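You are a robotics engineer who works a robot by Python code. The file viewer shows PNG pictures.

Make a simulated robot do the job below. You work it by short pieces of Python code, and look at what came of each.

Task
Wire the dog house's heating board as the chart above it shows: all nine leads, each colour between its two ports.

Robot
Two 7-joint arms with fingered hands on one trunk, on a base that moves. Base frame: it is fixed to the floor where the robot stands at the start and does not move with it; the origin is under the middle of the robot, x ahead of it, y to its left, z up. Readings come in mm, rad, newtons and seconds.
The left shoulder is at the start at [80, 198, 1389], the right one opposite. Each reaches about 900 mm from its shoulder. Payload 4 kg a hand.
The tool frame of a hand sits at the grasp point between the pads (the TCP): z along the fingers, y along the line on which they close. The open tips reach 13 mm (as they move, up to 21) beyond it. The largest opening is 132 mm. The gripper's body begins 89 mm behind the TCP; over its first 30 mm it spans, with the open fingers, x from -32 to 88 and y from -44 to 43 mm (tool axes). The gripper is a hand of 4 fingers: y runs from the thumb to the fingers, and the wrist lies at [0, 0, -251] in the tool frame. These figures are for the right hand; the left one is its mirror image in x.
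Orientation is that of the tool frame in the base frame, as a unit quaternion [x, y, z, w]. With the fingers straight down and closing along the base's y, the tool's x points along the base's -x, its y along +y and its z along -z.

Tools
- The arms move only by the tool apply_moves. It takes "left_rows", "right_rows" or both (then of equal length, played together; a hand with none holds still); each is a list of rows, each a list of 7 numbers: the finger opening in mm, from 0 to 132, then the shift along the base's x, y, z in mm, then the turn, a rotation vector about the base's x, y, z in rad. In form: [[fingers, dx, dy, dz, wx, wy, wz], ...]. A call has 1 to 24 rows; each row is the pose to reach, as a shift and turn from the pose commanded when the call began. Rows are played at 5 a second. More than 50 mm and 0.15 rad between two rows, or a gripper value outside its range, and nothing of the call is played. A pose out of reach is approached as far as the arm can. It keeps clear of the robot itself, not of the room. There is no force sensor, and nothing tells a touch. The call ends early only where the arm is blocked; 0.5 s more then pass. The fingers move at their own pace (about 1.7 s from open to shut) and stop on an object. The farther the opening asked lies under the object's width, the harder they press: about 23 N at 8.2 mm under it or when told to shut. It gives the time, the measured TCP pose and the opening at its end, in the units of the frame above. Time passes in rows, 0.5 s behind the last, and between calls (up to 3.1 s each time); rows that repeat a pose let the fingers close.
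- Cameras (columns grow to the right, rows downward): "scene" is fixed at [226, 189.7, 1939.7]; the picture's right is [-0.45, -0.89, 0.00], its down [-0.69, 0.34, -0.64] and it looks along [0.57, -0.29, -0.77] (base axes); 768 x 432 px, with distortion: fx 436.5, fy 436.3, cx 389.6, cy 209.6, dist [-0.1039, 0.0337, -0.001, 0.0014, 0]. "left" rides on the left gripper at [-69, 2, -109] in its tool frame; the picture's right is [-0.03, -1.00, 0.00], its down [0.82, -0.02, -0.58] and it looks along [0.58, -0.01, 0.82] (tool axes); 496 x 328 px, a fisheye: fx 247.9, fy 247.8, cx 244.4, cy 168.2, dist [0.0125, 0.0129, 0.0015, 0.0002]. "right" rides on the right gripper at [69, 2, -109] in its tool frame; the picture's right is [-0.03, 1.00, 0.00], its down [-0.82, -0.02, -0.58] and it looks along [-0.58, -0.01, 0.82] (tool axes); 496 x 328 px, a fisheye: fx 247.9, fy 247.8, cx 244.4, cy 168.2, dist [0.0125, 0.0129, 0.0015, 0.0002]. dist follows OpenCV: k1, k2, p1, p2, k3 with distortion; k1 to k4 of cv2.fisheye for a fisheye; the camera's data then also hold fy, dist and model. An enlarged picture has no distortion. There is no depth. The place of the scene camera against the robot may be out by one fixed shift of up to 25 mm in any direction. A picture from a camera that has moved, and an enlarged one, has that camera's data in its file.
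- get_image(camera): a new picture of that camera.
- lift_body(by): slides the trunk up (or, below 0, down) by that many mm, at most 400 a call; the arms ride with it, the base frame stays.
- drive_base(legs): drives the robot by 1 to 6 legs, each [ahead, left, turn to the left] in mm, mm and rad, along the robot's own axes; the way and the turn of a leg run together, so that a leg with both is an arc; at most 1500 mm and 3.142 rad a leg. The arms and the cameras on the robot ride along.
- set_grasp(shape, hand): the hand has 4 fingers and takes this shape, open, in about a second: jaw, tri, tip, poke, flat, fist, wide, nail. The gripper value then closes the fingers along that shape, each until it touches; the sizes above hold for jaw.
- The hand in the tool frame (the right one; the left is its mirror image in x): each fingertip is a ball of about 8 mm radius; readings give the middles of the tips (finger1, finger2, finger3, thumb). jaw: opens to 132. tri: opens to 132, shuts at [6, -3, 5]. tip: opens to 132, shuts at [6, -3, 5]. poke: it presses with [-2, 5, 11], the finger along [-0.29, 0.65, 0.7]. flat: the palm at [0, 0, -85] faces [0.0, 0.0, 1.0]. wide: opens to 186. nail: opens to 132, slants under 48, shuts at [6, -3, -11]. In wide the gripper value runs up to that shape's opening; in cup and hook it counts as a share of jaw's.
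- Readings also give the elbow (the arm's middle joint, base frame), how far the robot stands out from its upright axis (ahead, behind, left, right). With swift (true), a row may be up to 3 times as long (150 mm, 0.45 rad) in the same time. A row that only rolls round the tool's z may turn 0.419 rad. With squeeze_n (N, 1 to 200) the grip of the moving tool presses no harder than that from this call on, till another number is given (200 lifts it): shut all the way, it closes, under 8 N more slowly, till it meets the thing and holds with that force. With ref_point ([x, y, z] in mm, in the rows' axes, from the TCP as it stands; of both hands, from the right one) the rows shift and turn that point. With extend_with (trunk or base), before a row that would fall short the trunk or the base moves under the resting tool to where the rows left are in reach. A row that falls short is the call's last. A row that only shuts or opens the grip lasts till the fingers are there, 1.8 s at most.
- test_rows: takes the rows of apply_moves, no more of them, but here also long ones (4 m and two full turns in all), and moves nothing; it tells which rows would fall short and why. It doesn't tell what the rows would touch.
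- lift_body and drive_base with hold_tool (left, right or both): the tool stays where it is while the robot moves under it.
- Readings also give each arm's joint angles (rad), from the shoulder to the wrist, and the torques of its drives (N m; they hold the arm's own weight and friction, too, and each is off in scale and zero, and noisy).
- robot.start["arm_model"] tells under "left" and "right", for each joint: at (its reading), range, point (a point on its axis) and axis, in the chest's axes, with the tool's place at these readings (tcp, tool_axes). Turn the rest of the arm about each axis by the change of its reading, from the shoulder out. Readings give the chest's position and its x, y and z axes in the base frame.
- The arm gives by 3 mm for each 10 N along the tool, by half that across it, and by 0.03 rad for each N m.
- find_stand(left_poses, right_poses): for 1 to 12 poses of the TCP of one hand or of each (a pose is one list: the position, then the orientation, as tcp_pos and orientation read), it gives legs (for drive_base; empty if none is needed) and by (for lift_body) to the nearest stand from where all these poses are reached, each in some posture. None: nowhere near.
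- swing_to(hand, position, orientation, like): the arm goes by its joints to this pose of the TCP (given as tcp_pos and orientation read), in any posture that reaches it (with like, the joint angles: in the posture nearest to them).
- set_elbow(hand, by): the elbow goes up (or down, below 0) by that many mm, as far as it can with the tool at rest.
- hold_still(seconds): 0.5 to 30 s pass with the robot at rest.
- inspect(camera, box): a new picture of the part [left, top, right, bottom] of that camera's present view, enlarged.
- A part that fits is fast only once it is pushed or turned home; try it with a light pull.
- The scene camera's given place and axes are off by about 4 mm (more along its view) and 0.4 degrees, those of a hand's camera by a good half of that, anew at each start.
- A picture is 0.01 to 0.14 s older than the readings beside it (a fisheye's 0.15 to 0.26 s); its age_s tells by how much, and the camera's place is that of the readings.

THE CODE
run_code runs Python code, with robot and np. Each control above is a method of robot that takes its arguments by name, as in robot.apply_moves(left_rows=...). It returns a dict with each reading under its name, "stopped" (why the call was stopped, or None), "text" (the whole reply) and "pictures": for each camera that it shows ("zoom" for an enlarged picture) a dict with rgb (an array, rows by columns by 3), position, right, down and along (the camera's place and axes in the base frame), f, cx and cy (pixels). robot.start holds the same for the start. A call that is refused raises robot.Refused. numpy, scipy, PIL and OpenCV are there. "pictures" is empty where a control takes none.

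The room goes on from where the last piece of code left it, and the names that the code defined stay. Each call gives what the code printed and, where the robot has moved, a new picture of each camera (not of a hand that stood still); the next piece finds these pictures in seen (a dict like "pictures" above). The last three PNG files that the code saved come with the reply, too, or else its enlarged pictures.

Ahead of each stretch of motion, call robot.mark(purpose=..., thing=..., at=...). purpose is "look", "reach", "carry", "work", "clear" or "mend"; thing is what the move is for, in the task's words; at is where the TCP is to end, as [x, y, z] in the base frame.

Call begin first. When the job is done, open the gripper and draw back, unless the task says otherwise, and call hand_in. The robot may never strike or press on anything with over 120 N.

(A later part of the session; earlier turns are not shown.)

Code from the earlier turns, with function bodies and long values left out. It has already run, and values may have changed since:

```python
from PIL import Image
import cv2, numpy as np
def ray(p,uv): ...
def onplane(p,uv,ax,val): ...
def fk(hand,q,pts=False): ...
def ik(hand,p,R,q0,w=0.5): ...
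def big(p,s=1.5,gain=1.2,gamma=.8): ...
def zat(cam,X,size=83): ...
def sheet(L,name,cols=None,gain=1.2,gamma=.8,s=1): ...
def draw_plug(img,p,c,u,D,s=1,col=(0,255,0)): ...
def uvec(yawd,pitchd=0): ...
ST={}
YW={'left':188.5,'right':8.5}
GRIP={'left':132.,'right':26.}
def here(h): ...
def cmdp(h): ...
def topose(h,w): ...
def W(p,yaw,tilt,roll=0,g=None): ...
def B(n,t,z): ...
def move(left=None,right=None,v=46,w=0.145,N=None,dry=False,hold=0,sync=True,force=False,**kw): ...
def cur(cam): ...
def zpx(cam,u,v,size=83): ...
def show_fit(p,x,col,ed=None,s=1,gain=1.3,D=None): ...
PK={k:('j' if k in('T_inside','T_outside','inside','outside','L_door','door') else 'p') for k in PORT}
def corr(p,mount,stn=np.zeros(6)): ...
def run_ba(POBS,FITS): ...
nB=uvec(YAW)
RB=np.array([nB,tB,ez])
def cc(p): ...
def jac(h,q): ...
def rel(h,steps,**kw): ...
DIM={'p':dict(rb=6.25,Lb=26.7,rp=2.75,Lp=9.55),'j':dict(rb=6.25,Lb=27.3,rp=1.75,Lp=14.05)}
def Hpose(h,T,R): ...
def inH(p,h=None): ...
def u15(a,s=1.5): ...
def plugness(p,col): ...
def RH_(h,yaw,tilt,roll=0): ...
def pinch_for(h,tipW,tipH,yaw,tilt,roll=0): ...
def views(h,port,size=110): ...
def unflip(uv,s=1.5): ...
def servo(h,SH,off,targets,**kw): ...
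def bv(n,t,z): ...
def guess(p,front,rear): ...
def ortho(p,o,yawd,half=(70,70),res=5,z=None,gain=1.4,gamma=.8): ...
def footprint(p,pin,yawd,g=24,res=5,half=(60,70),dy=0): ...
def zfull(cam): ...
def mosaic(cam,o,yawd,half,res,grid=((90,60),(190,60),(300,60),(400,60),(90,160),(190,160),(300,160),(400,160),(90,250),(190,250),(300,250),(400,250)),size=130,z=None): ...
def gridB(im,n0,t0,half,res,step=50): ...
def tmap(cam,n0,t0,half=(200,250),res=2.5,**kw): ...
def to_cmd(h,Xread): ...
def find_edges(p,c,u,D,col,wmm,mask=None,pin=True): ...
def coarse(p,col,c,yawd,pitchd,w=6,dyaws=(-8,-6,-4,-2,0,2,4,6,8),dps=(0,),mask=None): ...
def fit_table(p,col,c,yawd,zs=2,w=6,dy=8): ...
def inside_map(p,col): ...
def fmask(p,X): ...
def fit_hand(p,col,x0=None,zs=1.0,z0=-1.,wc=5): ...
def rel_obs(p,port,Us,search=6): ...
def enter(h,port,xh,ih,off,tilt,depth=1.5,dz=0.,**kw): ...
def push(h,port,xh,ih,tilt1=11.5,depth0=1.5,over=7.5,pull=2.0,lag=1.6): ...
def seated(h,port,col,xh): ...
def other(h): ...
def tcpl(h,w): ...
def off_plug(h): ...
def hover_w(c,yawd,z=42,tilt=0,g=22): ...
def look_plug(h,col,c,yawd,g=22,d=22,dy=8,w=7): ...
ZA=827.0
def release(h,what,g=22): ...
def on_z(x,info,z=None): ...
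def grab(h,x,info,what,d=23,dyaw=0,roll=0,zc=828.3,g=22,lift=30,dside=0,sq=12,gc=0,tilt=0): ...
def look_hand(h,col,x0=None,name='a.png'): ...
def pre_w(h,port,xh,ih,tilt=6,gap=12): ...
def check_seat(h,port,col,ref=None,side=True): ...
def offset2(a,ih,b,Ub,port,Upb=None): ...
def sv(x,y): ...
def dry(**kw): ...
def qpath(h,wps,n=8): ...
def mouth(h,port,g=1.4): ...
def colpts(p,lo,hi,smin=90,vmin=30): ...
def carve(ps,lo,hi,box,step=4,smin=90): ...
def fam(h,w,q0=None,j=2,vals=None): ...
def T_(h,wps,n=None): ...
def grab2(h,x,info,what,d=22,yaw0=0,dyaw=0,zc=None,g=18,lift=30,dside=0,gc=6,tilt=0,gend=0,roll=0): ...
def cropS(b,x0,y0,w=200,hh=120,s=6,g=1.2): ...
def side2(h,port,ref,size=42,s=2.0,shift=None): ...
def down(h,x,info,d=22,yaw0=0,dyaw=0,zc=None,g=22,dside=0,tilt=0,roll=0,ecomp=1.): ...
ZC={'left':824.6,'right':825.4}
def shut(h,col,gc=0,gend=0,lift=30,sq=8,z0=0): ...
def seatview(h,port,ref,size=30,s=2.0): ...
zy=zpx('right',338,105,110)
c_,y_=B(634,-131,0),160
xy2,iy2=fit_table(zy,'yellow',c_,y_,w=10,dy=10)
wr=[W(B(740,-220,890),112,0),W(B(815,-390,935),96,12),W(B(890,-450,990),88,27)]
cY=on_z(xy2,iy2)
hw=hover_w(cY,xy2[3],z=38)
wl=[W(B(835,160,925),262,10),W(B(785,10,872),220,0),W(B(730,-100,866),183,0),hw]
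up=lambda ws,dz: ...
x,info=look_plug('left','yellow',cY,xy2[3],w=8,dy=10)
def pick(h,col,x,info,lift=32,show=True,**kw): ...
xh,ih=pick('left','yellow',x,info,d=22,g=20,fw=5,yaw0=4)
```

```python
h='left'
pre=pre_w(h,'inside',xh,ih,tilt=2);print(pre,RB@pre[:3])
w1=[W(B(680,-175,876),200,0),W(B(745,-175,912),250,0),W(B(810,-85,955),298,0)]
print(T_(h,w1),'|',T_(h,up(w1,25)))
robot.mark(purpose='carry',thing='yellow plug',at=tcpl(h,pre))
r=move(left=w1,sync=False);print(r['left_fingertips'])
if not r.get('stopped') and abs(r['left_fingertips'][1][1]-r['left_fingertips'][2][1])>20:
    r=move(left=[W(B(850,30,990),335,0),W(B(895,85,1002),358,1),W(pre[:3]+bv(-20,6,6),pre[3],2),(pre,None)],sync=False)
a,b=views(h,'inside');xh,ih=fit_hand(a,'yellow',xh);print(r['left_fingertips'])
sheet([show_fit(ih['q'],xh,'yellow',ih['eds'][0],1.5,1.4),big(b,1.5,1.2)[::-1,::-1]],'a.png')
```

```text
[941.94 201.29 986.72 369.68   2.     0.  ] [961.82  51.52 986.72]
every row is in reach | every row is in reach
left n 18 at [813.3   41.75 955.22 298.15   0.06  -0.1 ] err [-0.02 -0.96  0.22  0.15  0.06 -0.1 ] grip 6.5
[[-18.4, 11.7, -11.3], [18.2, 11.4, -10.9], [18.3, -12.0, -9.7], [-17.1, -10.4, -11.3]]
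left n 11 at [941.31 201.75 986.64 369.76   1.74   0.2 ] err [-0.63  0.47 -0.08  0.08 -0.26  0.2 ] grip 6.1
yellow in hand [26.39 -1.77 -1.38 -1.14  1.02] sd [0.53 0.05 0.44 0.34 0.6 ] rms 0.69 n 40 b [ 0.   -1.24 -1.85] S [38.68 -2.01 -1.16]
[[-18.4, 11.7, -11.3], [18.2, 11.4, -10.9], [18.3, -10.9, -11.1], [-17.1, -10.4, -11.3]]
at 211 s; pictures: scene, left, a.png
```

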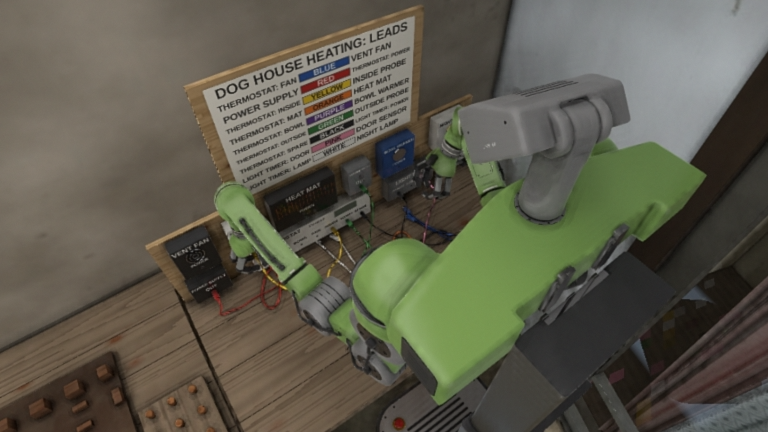

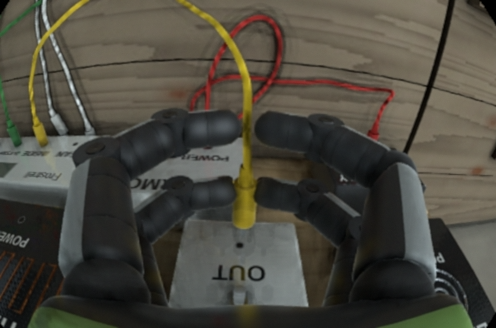

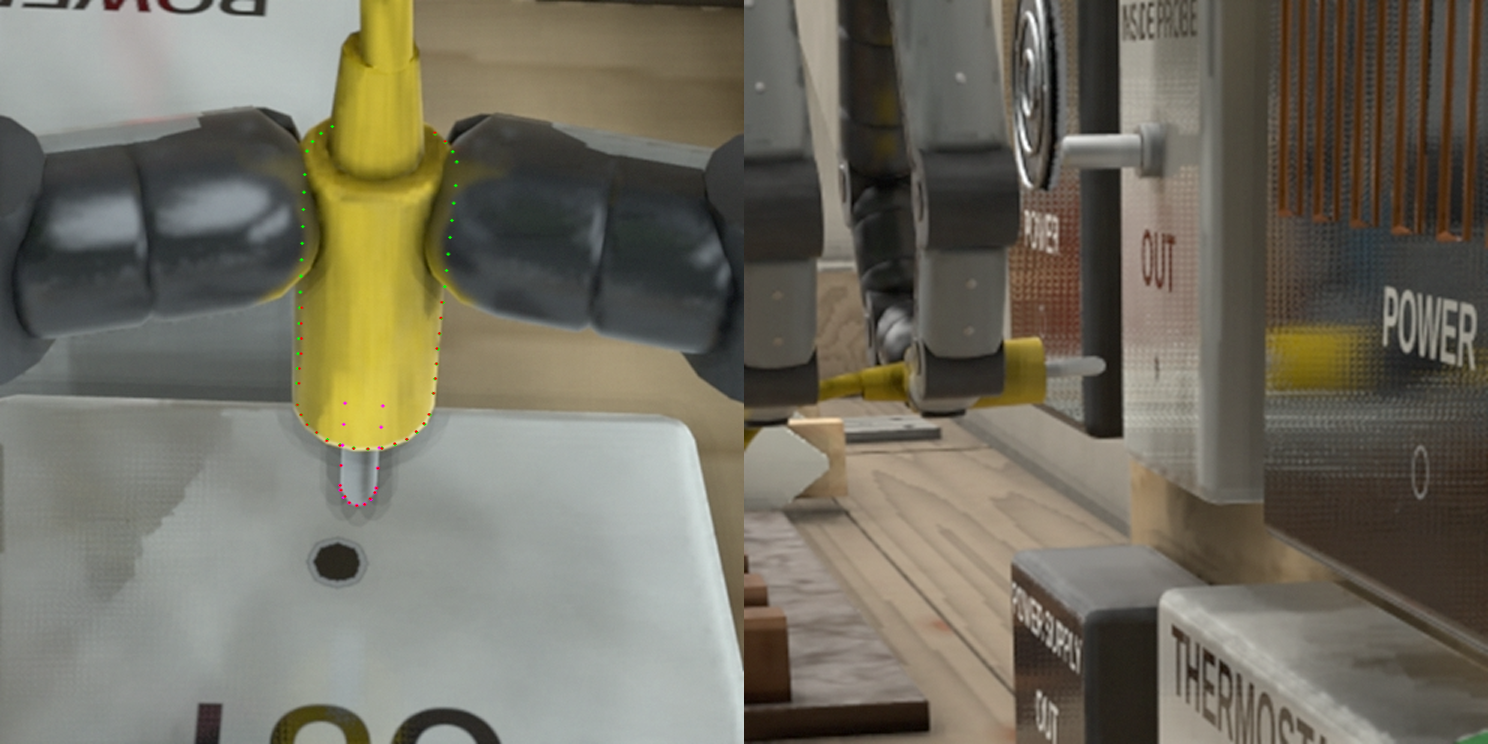

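```python
Image.fromarray(cropS(b,1020,320,w=180,hh=100,s=7)).save('a.png')
off=offset2(a,ih,b,sv(1097,366),'inside',sv(1157,368))
z_=zat('left',here('left')[:3]+RH_('left',*here('left')[3:])@[44,0,0],45);q_=inH(z_);im=big(z_,1.6,1.3);draw_plug(im,q_,xh[:3],uvec(*xh[3:]),DIM['j'],1.6);Image.fromarray(im).save('b.png')
```

```text
own port r 2.26 e 0.035 cam shift [-1.79  1.88 -2.49] mono [-11.75   1.61  -0.33]
side port r 2.06 e 0.275 cam shift [-2.95  0.52 -1.95] two views [-12.74   1.56   0.59] [0.11, 0.11]
at 211 s; pictures: a.png, b.png
```

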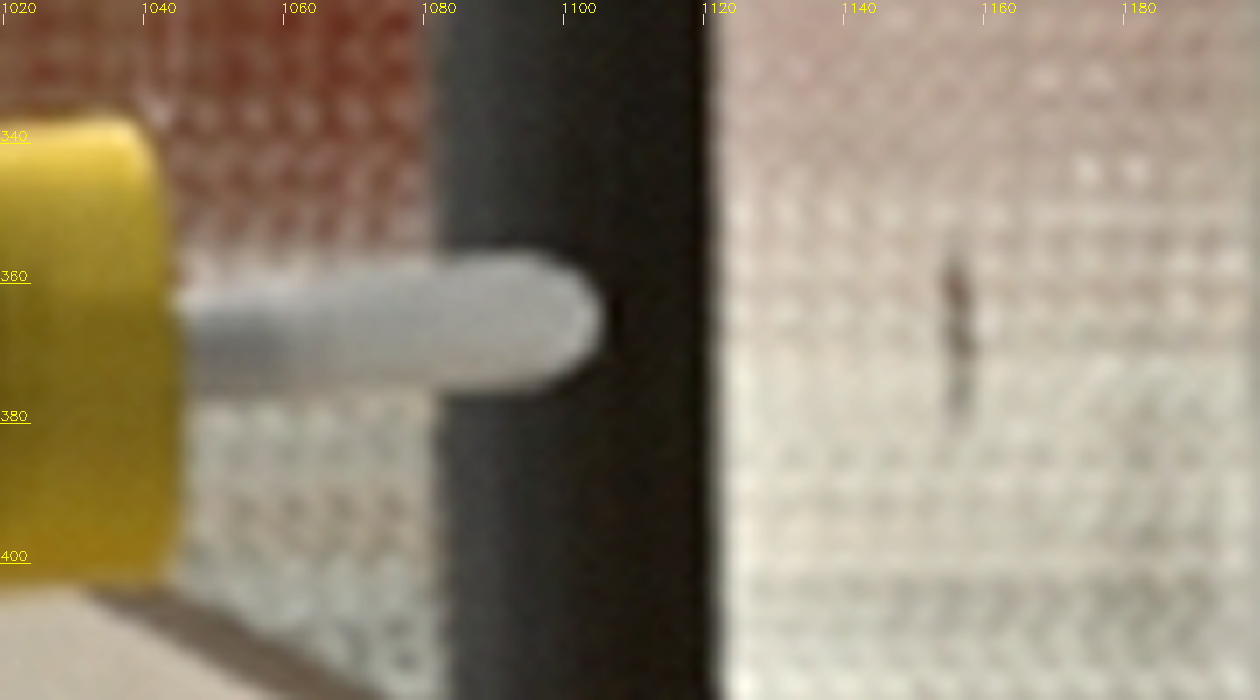

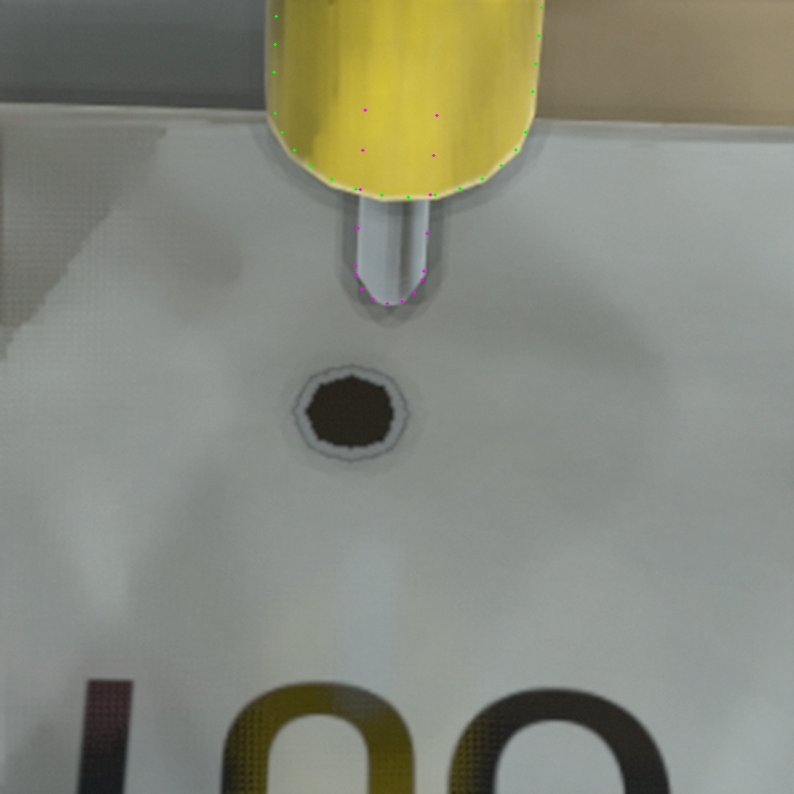

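```python
off=offset2(a,ih,b,sv(1096,365.6),'inside',sv(1156.5,368))
r=enter('left','inside',xh,ih,off,2,depth=2.5)
a,b=mouth('left','inside')
```

```text
own port r 2.26 e 0.035 cam shift [-1.79  1.88 -2.49] mono [-11.75   1.61  -0.33]
side port r 2.13 e 0.354 cam shift [-2.85  0.49 -1.97] two views [-12.85   1.56   0.66] [0.1, 0.1]
left at [957.03 200.72 984.67 370.21   1.5    0.1 ] err [-0.35 -1.12 -1.39  0.07 -0.5   0.1 ] grip 6.0 tq [-0.99, 14.62, 12.6, 5.82, 0.02, 0.11, 0.07]
at 212 s; pictures: scene, left, a.png
```

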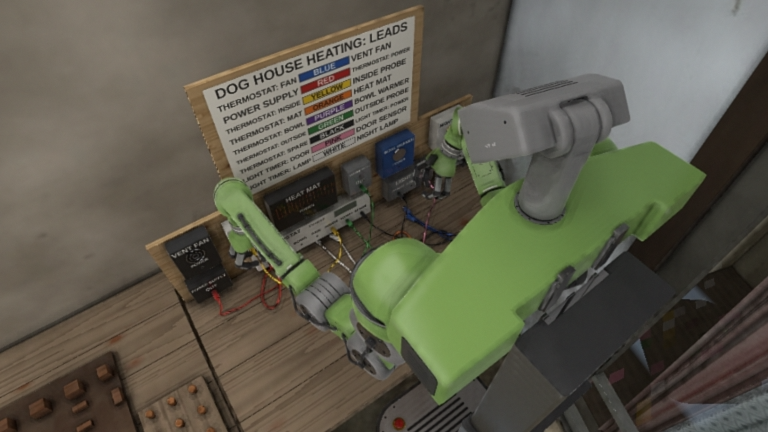

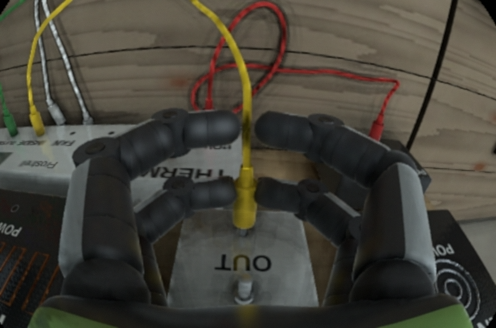

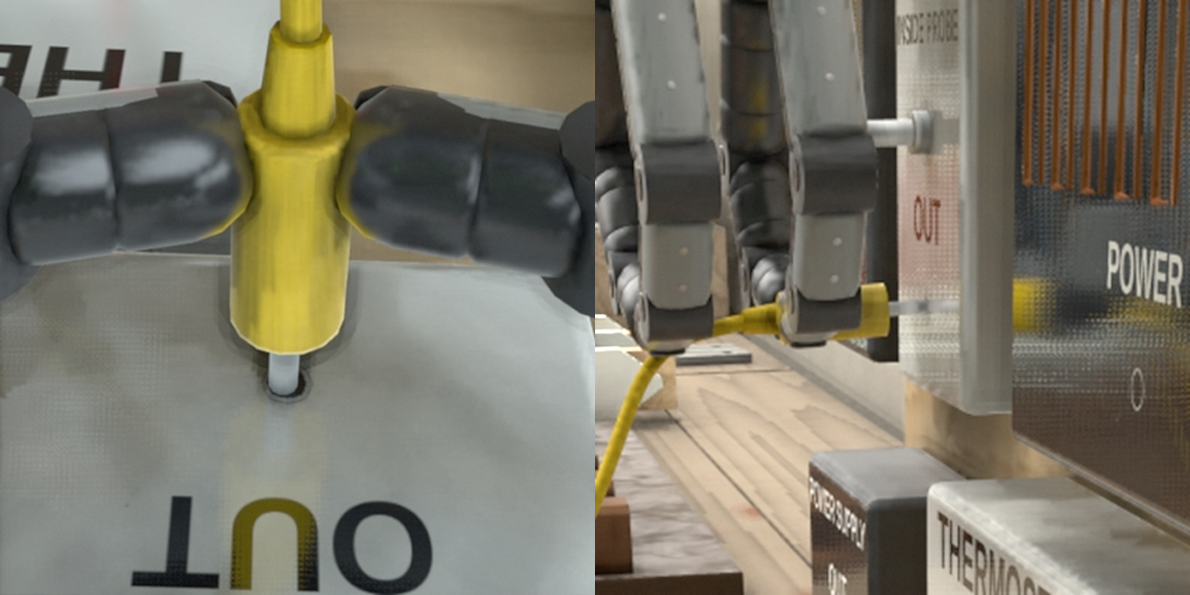

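```python
xh,ih=fit_hand(a,'yellow',xh)
def push(h,port,xh,ih,tilt1=11.5,depth0=1.5,over=9,pull=1.5,lag=1.6,dt_=0,dz=0):
    D=DIM[PK[port]];c0=cmdp(h);p0=c0[4]+xh[4];L=np.linalg.norm(ih['S']-ih['b']);bz=L*np.sin(np.radians(p0));dt=tilt1-c0[4]
    tot=D['Lp']-D['rp']+over-depth0;n=int(np.ceil(tot/2.8));steps=[];need=np.clip((p0+dt)/10,-1,1)
    for i in range(1,n+1):
        f=i/n;fz=min(1,f*tot/4.5);ft=min(1,f*tot/(tot-over+3))
        steps.append((GRIP[h],bv(tot*f-(1.2 if i==1 else 0)*min(1,abs(p0)/6),dt_,dz+bz*fz+lag*need*np.interp(f,[0,.3,.65,1],[0,1,1,.5])),[0,dt*ft,0]))
    last=steps[-1];steps.append(last)
    if pull is not None: steps+= [(GRIP[h],bv(tot-over/2,dt_,dz+bz+.2),last[2]),(GRIP[h],bv(tot-over-pull,dt_,dz+bz),last[2])]
    return rel(h,steps)
r=push('left','inside',xh,ih,tilt1=3.5,depth0=1.5,over=9,pull=0.5,dt_=.7,dz=.8)
a=seatview('left','inside',None)
```

```text
yellow in hand [25.29 -1.99 -0.79 -1.08  1.32] sd [0.55 0.04 0.45 0.38 0.64] rms 0.69 n 39 b [ 0.   -1.51 -1.37] S [37.59 -2.22 -0.5 ]
left at [972.37 202.36 990.63 369.87   3.34   0.06] err [ 4.93 -1.78  1.59 -0.27 -0.16  0.06] grip 6.1 tq [0.52, 11.57, 11.26, 4.35, -0.46, 0.46, 0.06]
[[-18.4, 11.7, -11.3], [17.9, 10.9, -11.1], [18.1, -10.2, -11.7], [-17.1, -10.4, -11.3]]
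at 215 s; pictures: scene, left, a.png
```

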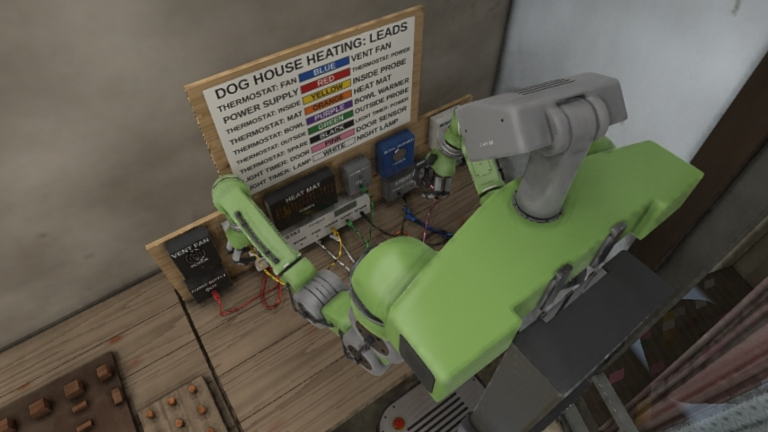

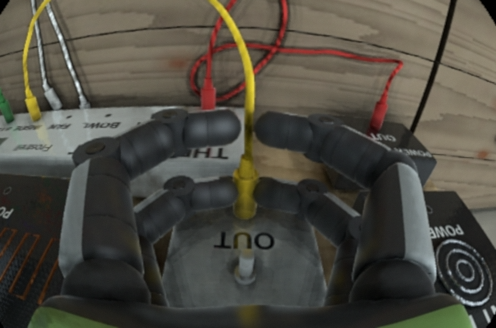

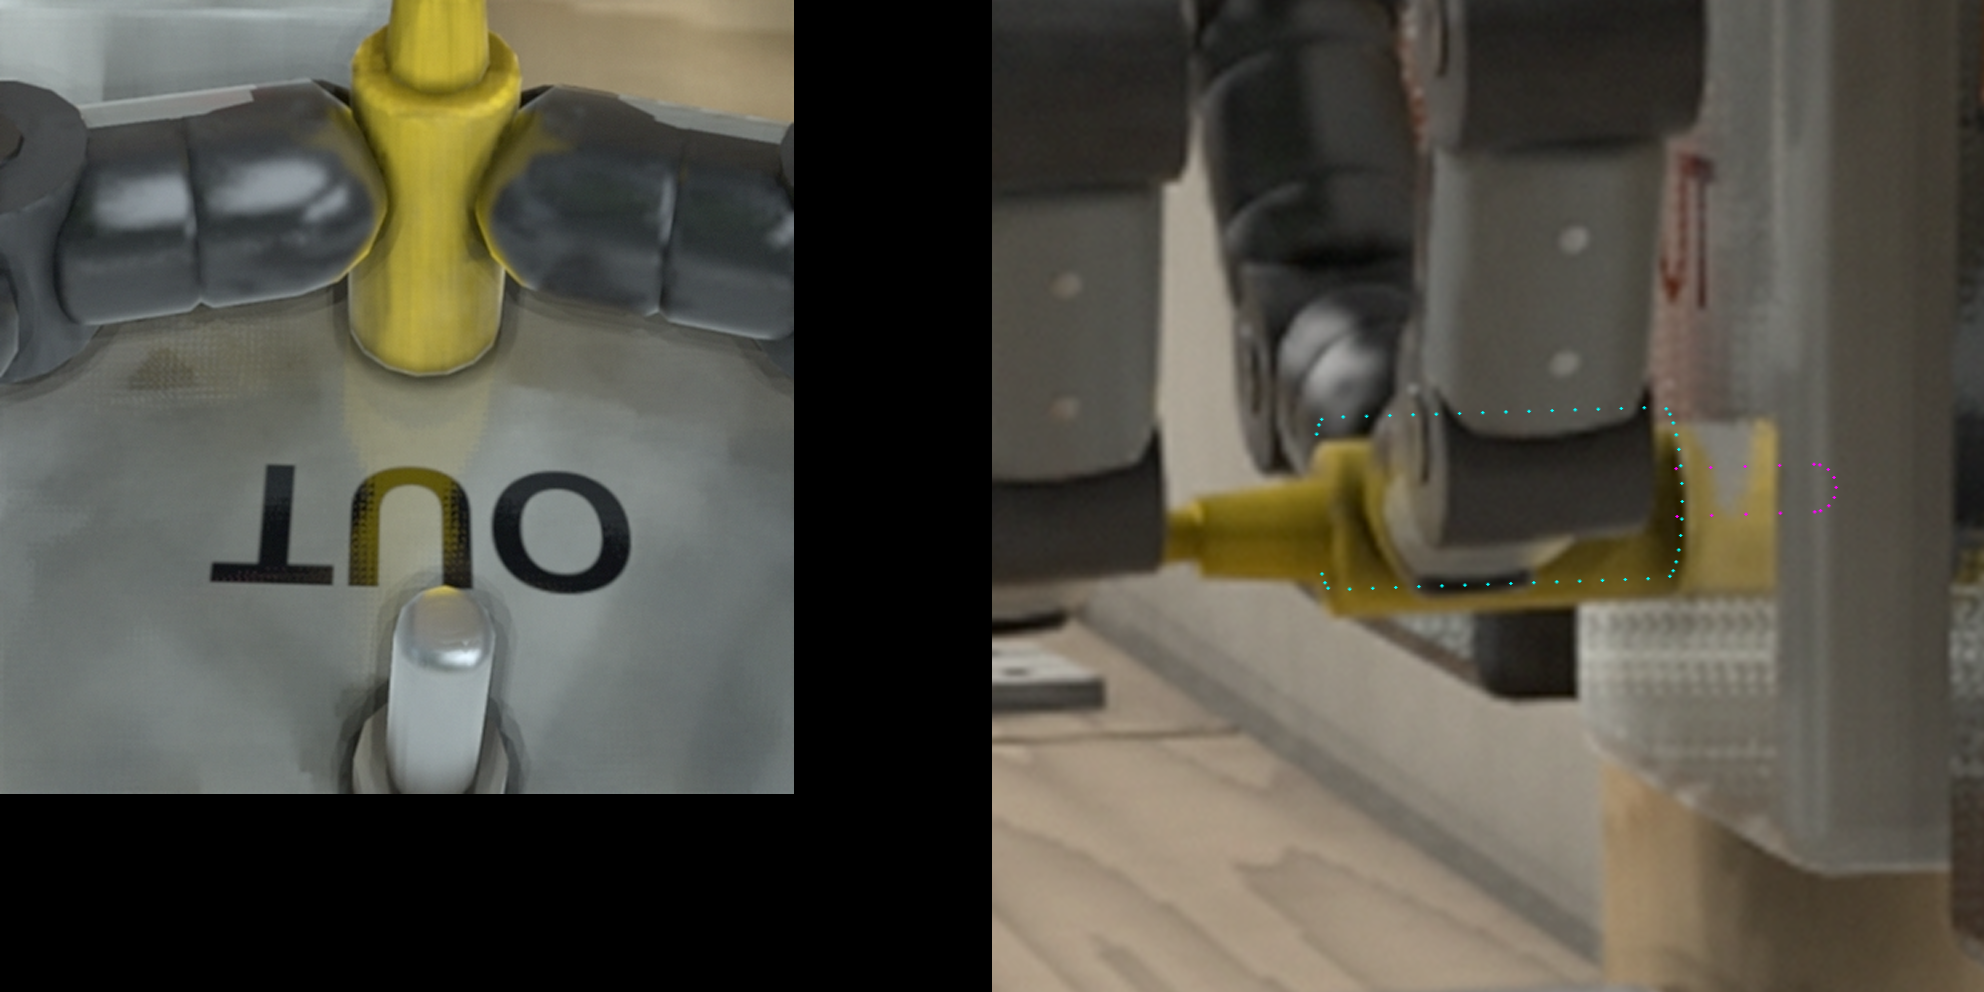

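```python
cur('left');cur('right');cur('scene')
Image.fromarray(tmap('left',880,-110,(150,200),3.6,grid=((50,50),(130,40),(60,120),(200,40),(250,60),(130,100)),size=110)).save('a.png')
sheet([big(zpx('right',270,165,110),2,1.3)[::-1,::-1],big(zat('scene',B(880,-150,830),90),2,1.3)],'b.png')
```

```text
at 215 s; pictures: a.png
```

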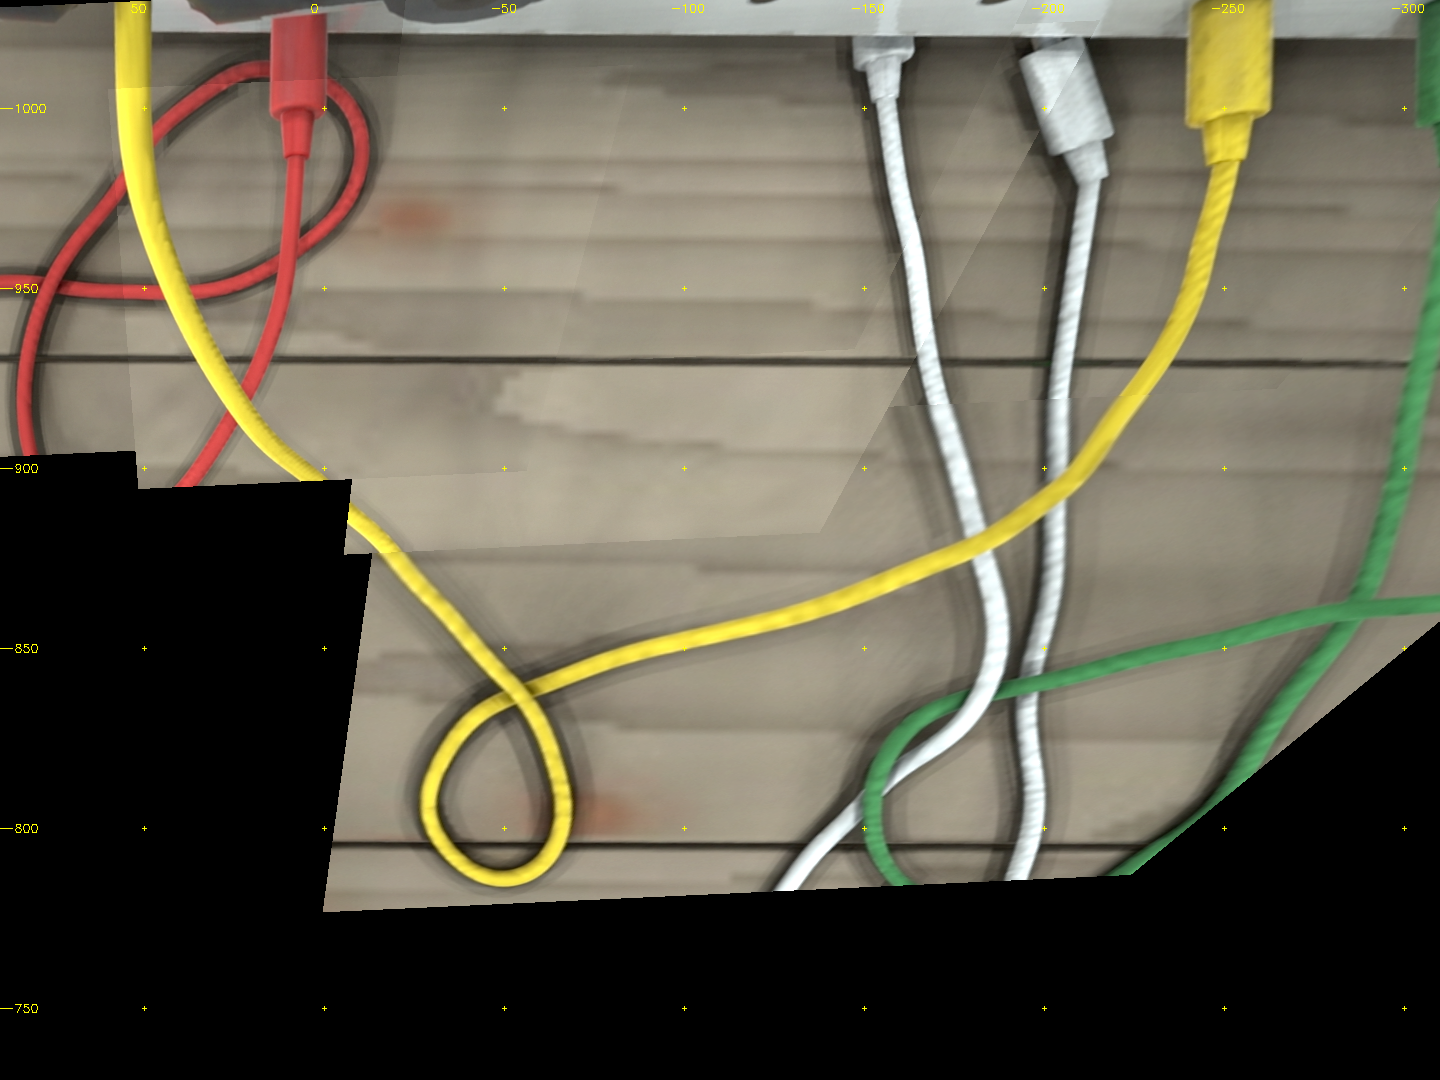

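```python
def reachq(h,w,q0):
    Rc=np.array(ST['chest axes']);c=np.array(ST['chest position']);T,R=topose(h,w);q,e=ik(h,Rc@(T-c),Rc@R,q0,.3);P=fk(h,q,True)[2];return q,e,np.round(RB@(Rc.T@P[3]+c))
for pos in[(735,-100),(750,-40),(700,0),(880,-600)]:
    q=np.array([-1.045,-0.017,0.867,0.949,2.321,2.265,-0.01])
    for yw in range(110,-100,-15):
        q,e,el=reachq('right',np.r_[B(*pos,828),yw,0,0],q)
        if yw in(20,-25,-40,-55,-70,-85): print(pos,yw,np.round(q,2),round(e,1),el)
```

```text
(735, -100) 20 [-0.96 -0.05  0.65  1.21  2.32  2.26  1.52] 0.0 [ 541. -352. 1034.]
(735, -100) -25 [-0.97  0.04  0.53  1.24  2.31  2.28  2.3 ] 0.0 [ 547. -341. 1031.]
(735, -100) -40 [-0.97  0.07  0.5   1.25  2.31  2.28  2.56] 0.0 [ 550. -337. 1031.]
(735, -100) -55 [-0.97  0.1   0.46  1.25  2.31  2.28  2.82] 0.0 [ 552. -334. 1030.]
(735, -100) -70 [-0.96  0.44 -0.21  1.64  2.23  2.4   2.98] 2.6 [ 558. -328. 1013.]
(735, -100) -85 [-0.93  0.49 -0.21  1.63  2.07  2.62  2.98] 30.9 [ 570. -319. 1020.]
(750, -40) 20 [-1.01  0.2   0.53  1.01  2.39  2.15  1.63] 0.0 [ 567. -302. 1054.]
(750, -40) -25 [-1.02  0.29  0.42  1.02  2.39  2.15  2.43] 0.0 [ 572. -290. 1055.]
(750, -40) -40 [-1.02  0.32  0.38  1.03  2.4   2.14  2.69] 0.0 [ 575. -286. 1056.]
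(750, -40) -55 [-1.01  0.35  0.35  1.03  2.4   2.14  2.95] 0.0 [ 578. -283. 1057.]
(750, -40) -70 [-0.98  0.63 -0.21  1.38  2.3   2.33  2.98] 25.3 [ 586. -280. 1046.]
(750, -40) -85 [-0.96  0.65 -0.21  1.42  2.13  2.56  2.98] 57.6 [ 592. -279. 1049.]
(700, 0) 20 [-1.14  0.25  0.49  0.98  2.4   2.13  1.77] 0.0 [ 552. -281. 1059.]
(700, 0) -25 [-1.15  0.35  0.38  0.99  2.41  2.12  2.57] 0.0 [ 556. -269. 1061.]
(700, 0) -40 [-1.14  0.38  0.35  0.99  2.41  2.11  2.84] 0.0 [ 558. -265. 1062.]
(700, 0) -55 [-1.13  0.65 -0.21  1.33  2.36  2.22  2.98] 10.0 [ 563. -262. 1050.]
(700, 0) -70 [-1.1   0.66 -0.21  1.36  2.25  2.41  2.98] 45.5 [ 571. -261. 1053.]
(700, 0) -85 [-1.09  0.67 -0.21  1.42  2.    2.7   2.98] 74.6 [ 574. -259. 1055.]
(880, -600) 20 [ 0.38 -0.13  0.82  1.07  2.37  2.19  0.22] 0.0 [ 578. -489. 1047.]
(880, -600) -25 [ 0.34 -0.1   0.72  1.17  2.34  2.24  1.01] 0.0 [ 578. -485. 1038.]
(880, -600) -40 [ 0.33 -0.08  0.68  1.19  2.33  2.25  1.28] 0.0 [ 580. -484. 1036.]
(880, -600) -55 [ 0.32 -0.05  0.65  1.21  2.33  2.26  1.54] 0.0 [ 584. -484. 1034.]
(880, -600) -70 [ 0.32 -0.02  0.61  1.22  2.32  2.27  1.8 ] 0.0 [ 587. -485. 1033.]
(880, -600) -85 [0.31 0.01 0.57 1.23 2.32 2.27 2.07] 0.0 [ 592. -486. 1032.]
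at 215 s; pictures: none, as the robot has not moved
```

```python
release('left','yellow plug')
c0=cmdp('left')
wl=[W(c0[:3]+bv(-12,0,20),c0[3],c0[4]),W(B(920,110,1035),350,8),W(B(870,220,1020),312,18),W(B(850,305,1000),288,24)]
cP=B(673,-45,ZA);hw=hover_w(cP,129,z=42)
wr=[W(B(815,-390,935),98,12),W(B(740,-220,888),115,0),hw]
robot.mark(purpose='reach',thing='pink plug',at=tcpl('right',np.r_[cP-22*uvec(129),129,0,0]))
r=move(left=wl,right=wr,sync=False)
x,info=look_plug('right','pink',cP,129,w=10,dy=12)
```

```text
left at [969.61 203.32 987.9  370.1    3.57   0.03] err [ 0.2  -1.13 -1.14 -0.04  0.07  0.03] grip 20.8 tq [-0.75, 13.82, 12.49, 5.23, -0.06, 0.19, 0.03]
left n 13 at [ 791.57  434.17 1000.01  288.28   24.19    0.25] err [-0.28 -0.    0.01  0.28  0.19  0.25] grip 21.6
right n 13 at [690.59  36.31 870.16 128.82  -0.46   0.16] err [-0.05 -1.17 -0.04 -0.18 -0.46  0.16] grip 21.1
pink fit [674.52  58.72 828.8  129.12  -1.32] rms 0.37 n 53 score 0.41 sd [0.34 0.42 0.61]
at 220 s; pictures: scene, right, left, a.png
```

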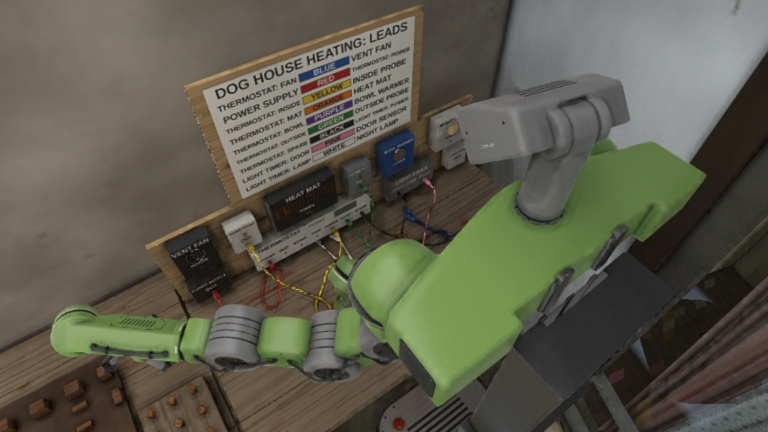

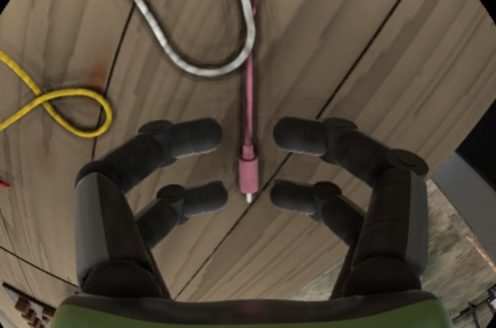

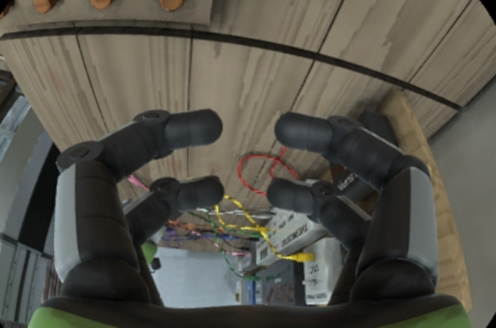

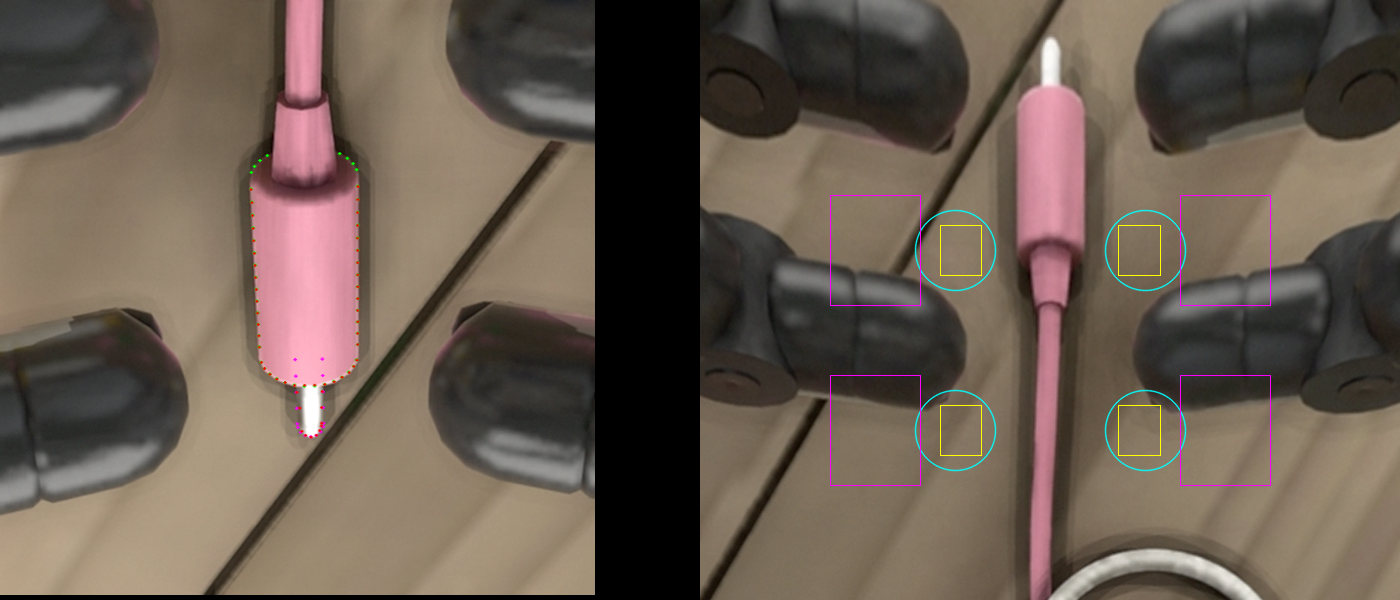

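```python
xh,ih=pick('right','pink',x,info,d=21,g=22,lift=32)
```

```text
right at [686.24  43.47 858.49 129.33  -0.36  -0.04] err [-0.63 -0.81  1.09  0.1  -0.36 -0.04] grip 6.8 tq [0.21, 13.16, 14.7, 7.72, 0.0, -0.09, -0.02]
tips [[17.8, 6.3, -13.4], [-18.1, 10.8, -11.9], [-18.0, -12.0, -12.4], [19.2, -9.5, -12.9]]
pink in hand [22.2  -0.96  0.68  0.14 -0.07] sd [0.55 0.05 0.44 0.37 0.74] rms 0.43 n 34 b [ 0.   -1.01  0.71] S [34.5  -0.93  0.67]
at 223 s; pictures: scene, right, a.png
```

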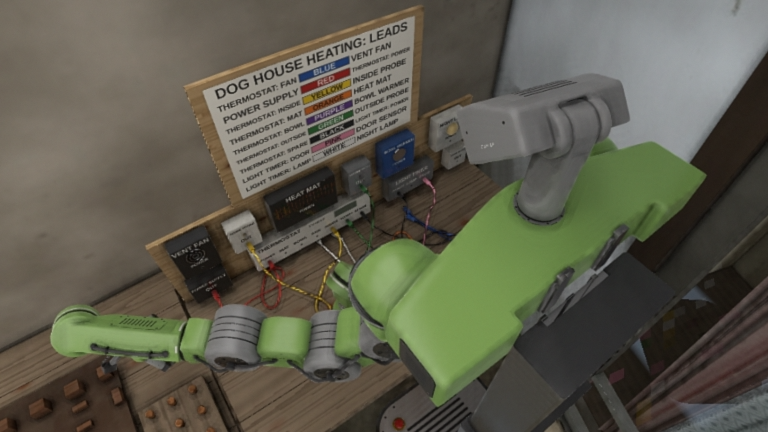

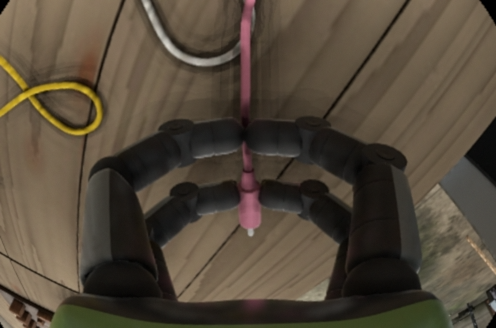

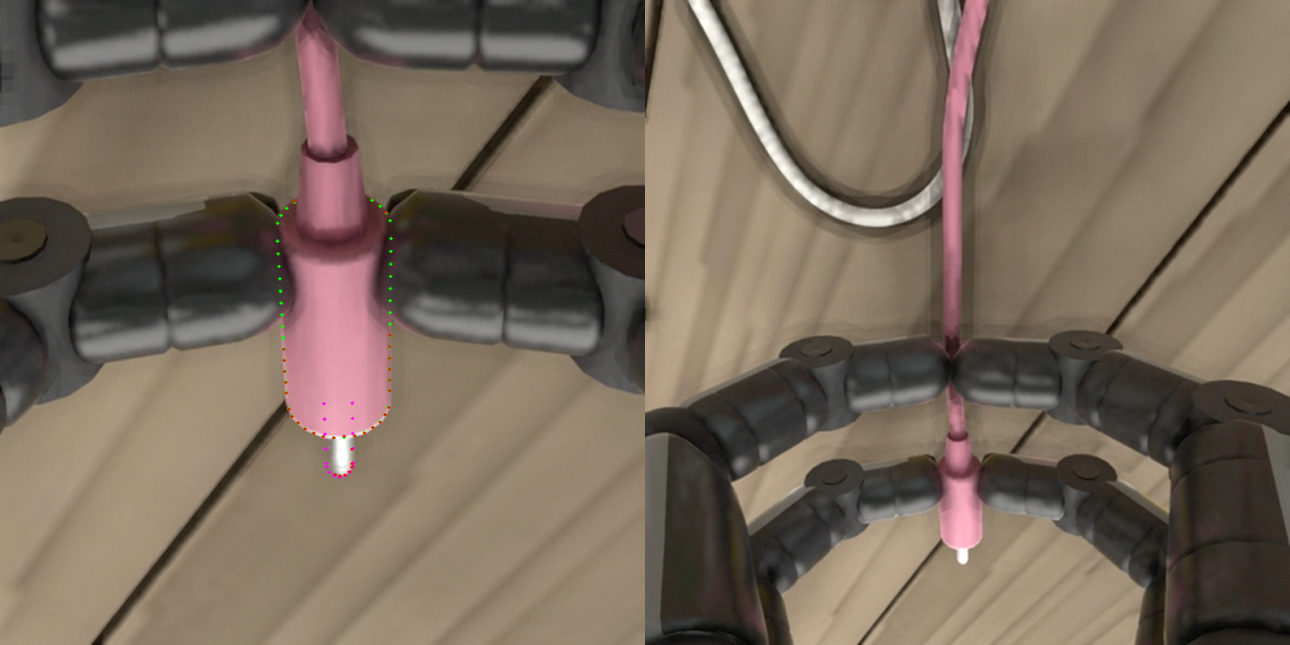

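```python
p=cc(cur('scene'))
for uv in[(511,0),(500,60),(492,110)]:
    d=ray(p,np.array(uv,float));o=p['position'];s=(1080-nB@o)/(nB@d);print(np.round(RB@(o+s*d)))
for uv in[(472,95),(500,185),(487,170),(505,200)]: print('table',np.round(RB@onplane(p,np.array(uv,float),2,820)))
Image.fromarray(big(zpx('scene',470,160,170),2,1.3)).save('a.png')
```

```text
[1080. -917. 1369.]
[1080. -924. 1163.]
[1080. -940.  949.]
table [ 1317. -1085.   820.]
table [ 862. -797.  820.]
table [ 943. -812.  820.]
table [ 801. -760.  820.]
at 223 s; pictures: a.png
```

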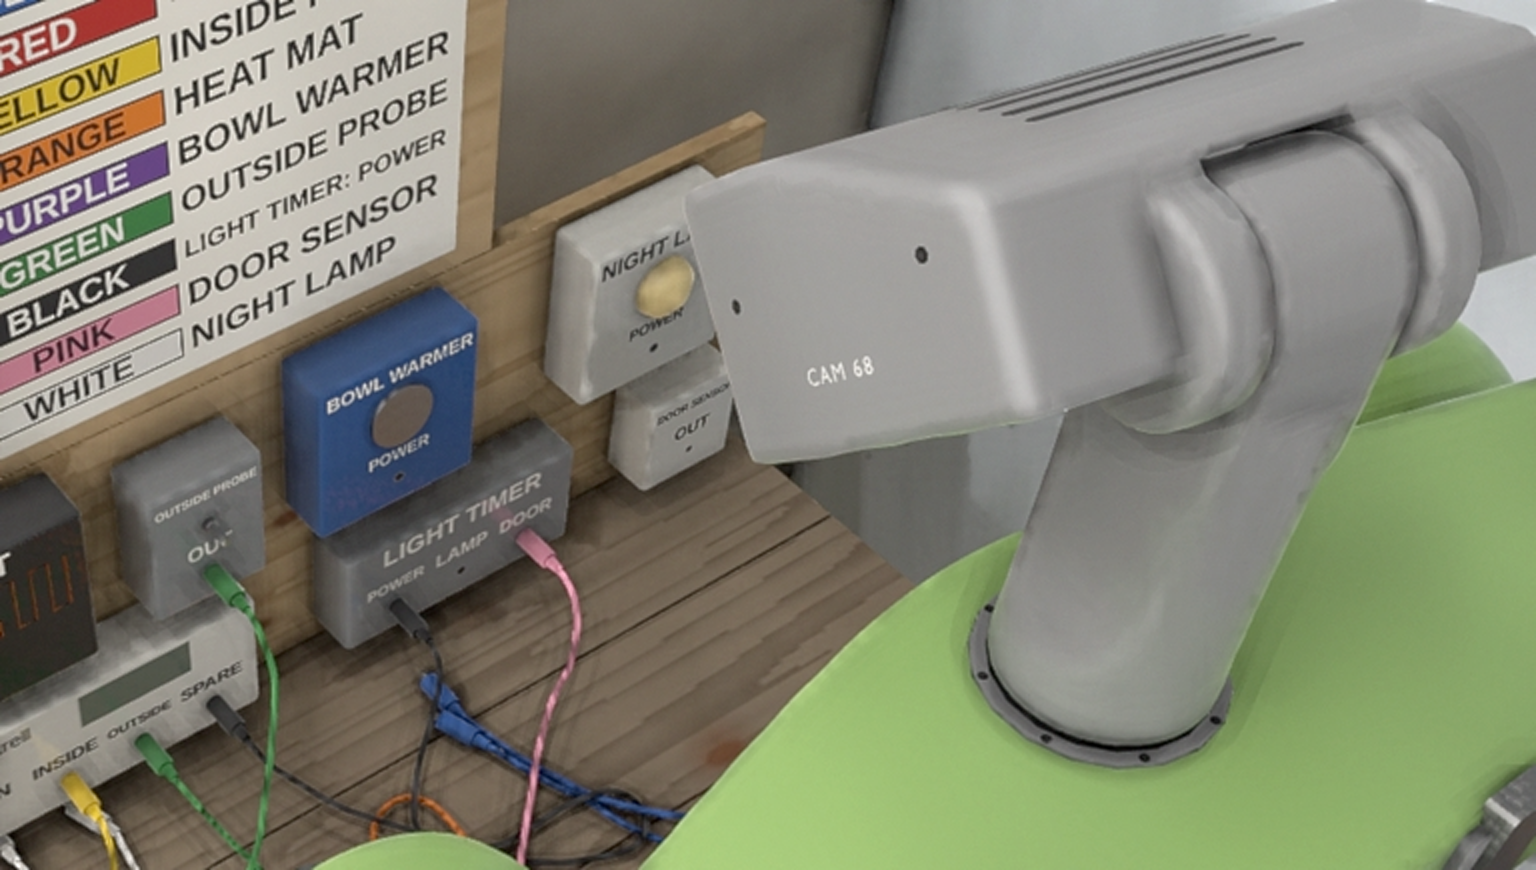

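```python
h='right'
pre=pre_w(h,'door',xh,ih,tilt=6);print(pre,RB@pre[:3])
wr=[W(B(715,-170,882),105,0),W(B(750,-370,915),65,0),W(B(755,-590,970),28,0),W(B(765,-765,1000),12,1),W(B(865,-780,955),9,4),W(pre[:3]+bv(-22,-8,18),pre[3],6),(pre,None)]
print(T_(h,wr),'|',T_(h,up(wr[:4],25)))
robot.mark(purpose='carry',thing='pink plug',at=tcpl(h,pre))
r=move(right=wr,v=48,sync=False)
a,b=views(h,'door');xh,ih=fit_hand(a,'pink',xh)
sheet([show_fit(ih['q'],xh,'pink',ih['eds'][0],1.5,1.4),big(b,1.5,1.2)[::-1,::-1]],'a.png');print(r['right_fingertips'])
```

```text
[1063.75 -556.59  861.6     8.86    6.      0.  ] [ 963.63 -716.09  861.6 ]
right hand would fall short: row 11, 12, 13, 14, 15, 16, 17, 18, 19, 20, 21, 22, 23, 24 (row 11: the arm would meet the robot's body; short by 12.0 mm and 0.035 rad; another posture of the arm reaches the last pose; with extend_with the robot looks for a place | right hand would fall short: row 11, 12, 13, 14, 15, 16, 17, 18 (row 11: the arm would meet the robot's body; short by 14.0 mm and 0.052 rad; another posture of the arm reaches the last pose; with extend_with the robot looks for a place from which the rows are
right hand would fall short: row 12, 13, 14, 15, 16, 17, 18, 19, 20, 21, 22, 23, 24 (row 12: the arm would meet the robot's body; short by 47.0 mm and 0.14 rad; another posture of the arm reaches the last pose; with extend_with the robot looks for a place from which the rows are in reach)
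right fingertips at the last pose, as now bent (base frame): [[1027.0, -558.0, 859.0], [1061.0, -546.0, 861.0], [1065.0, -570.0, 861.0], [1028.0, -573.0, 858.0]]
Traceback (most recent call last):
  File "code144", line 6, in <module>
    r=move(right=wr,v=48,sync=False)
  File "code25", line 15, in move
    if not t['text'].startswith('every row is in reach') and not force: print(t['text']);raise Exception('test failed')
                                                                                         ^^^^^^^^^^^^^^^^^^^^^^^^^^^^^^
Exception: test failed
at 223 s; pictures: scene
```

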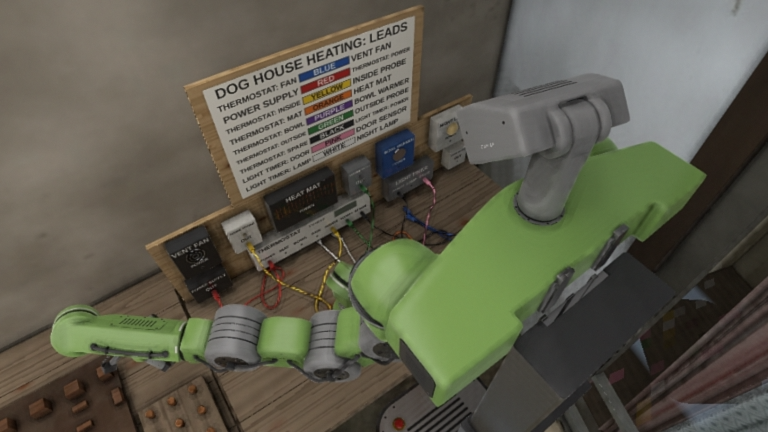

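```python
wr=[W(B(720,-170,882),103,0),W(B(785,-370,905),62,0),W(B(820,-590,935),26,0),W(B(830,-770,985),12,1),W(B(880,-775,950),9,4),W(pre[:3]+bv(-22,-8,18),pre[3],6),(pre,None)]
t1,t2=T_(h,wr),T_(h,up(wr[:5],28));print(t1,'|',t2)
if t2.startswith('every'):
    r=move(right=wr,v=47,sync=False)
    a,b=views(h,'door');xh,ih=fit_hand(a,'pink',xh)
    sheet([show_fit(ih['q'],xh,'pink',ih['eds'][0],1.5,1.4),big(b,1.5,1.2)[::-1,::-1]],'a.png');print(r['right_fingertips'])
```

```text
every row is in reach | every row is in reach
right n 23 at [1062.94 -559.76  861.81    8.61    5.63   -0.08] err [-0.81 -3.17  0.21 -0.25 -0.37 -0.08] grip 5.7
pink in hand [23.81  1.29  0.99  0.07  2.36] sd [0.45 0.04 0.37 0.32 0.61] rms 0.60 n 40 b [0.   1.26 0.01] S [36.1   1.31  1.5 ]
[[17.5, 11.1, -11.3], [-18.3, 12.0, -11.0], [-17.2, -12.1, -11.2], [19.0, -11.8, -9.9]]
at 229 s; pictures: scene, right, a.png
```

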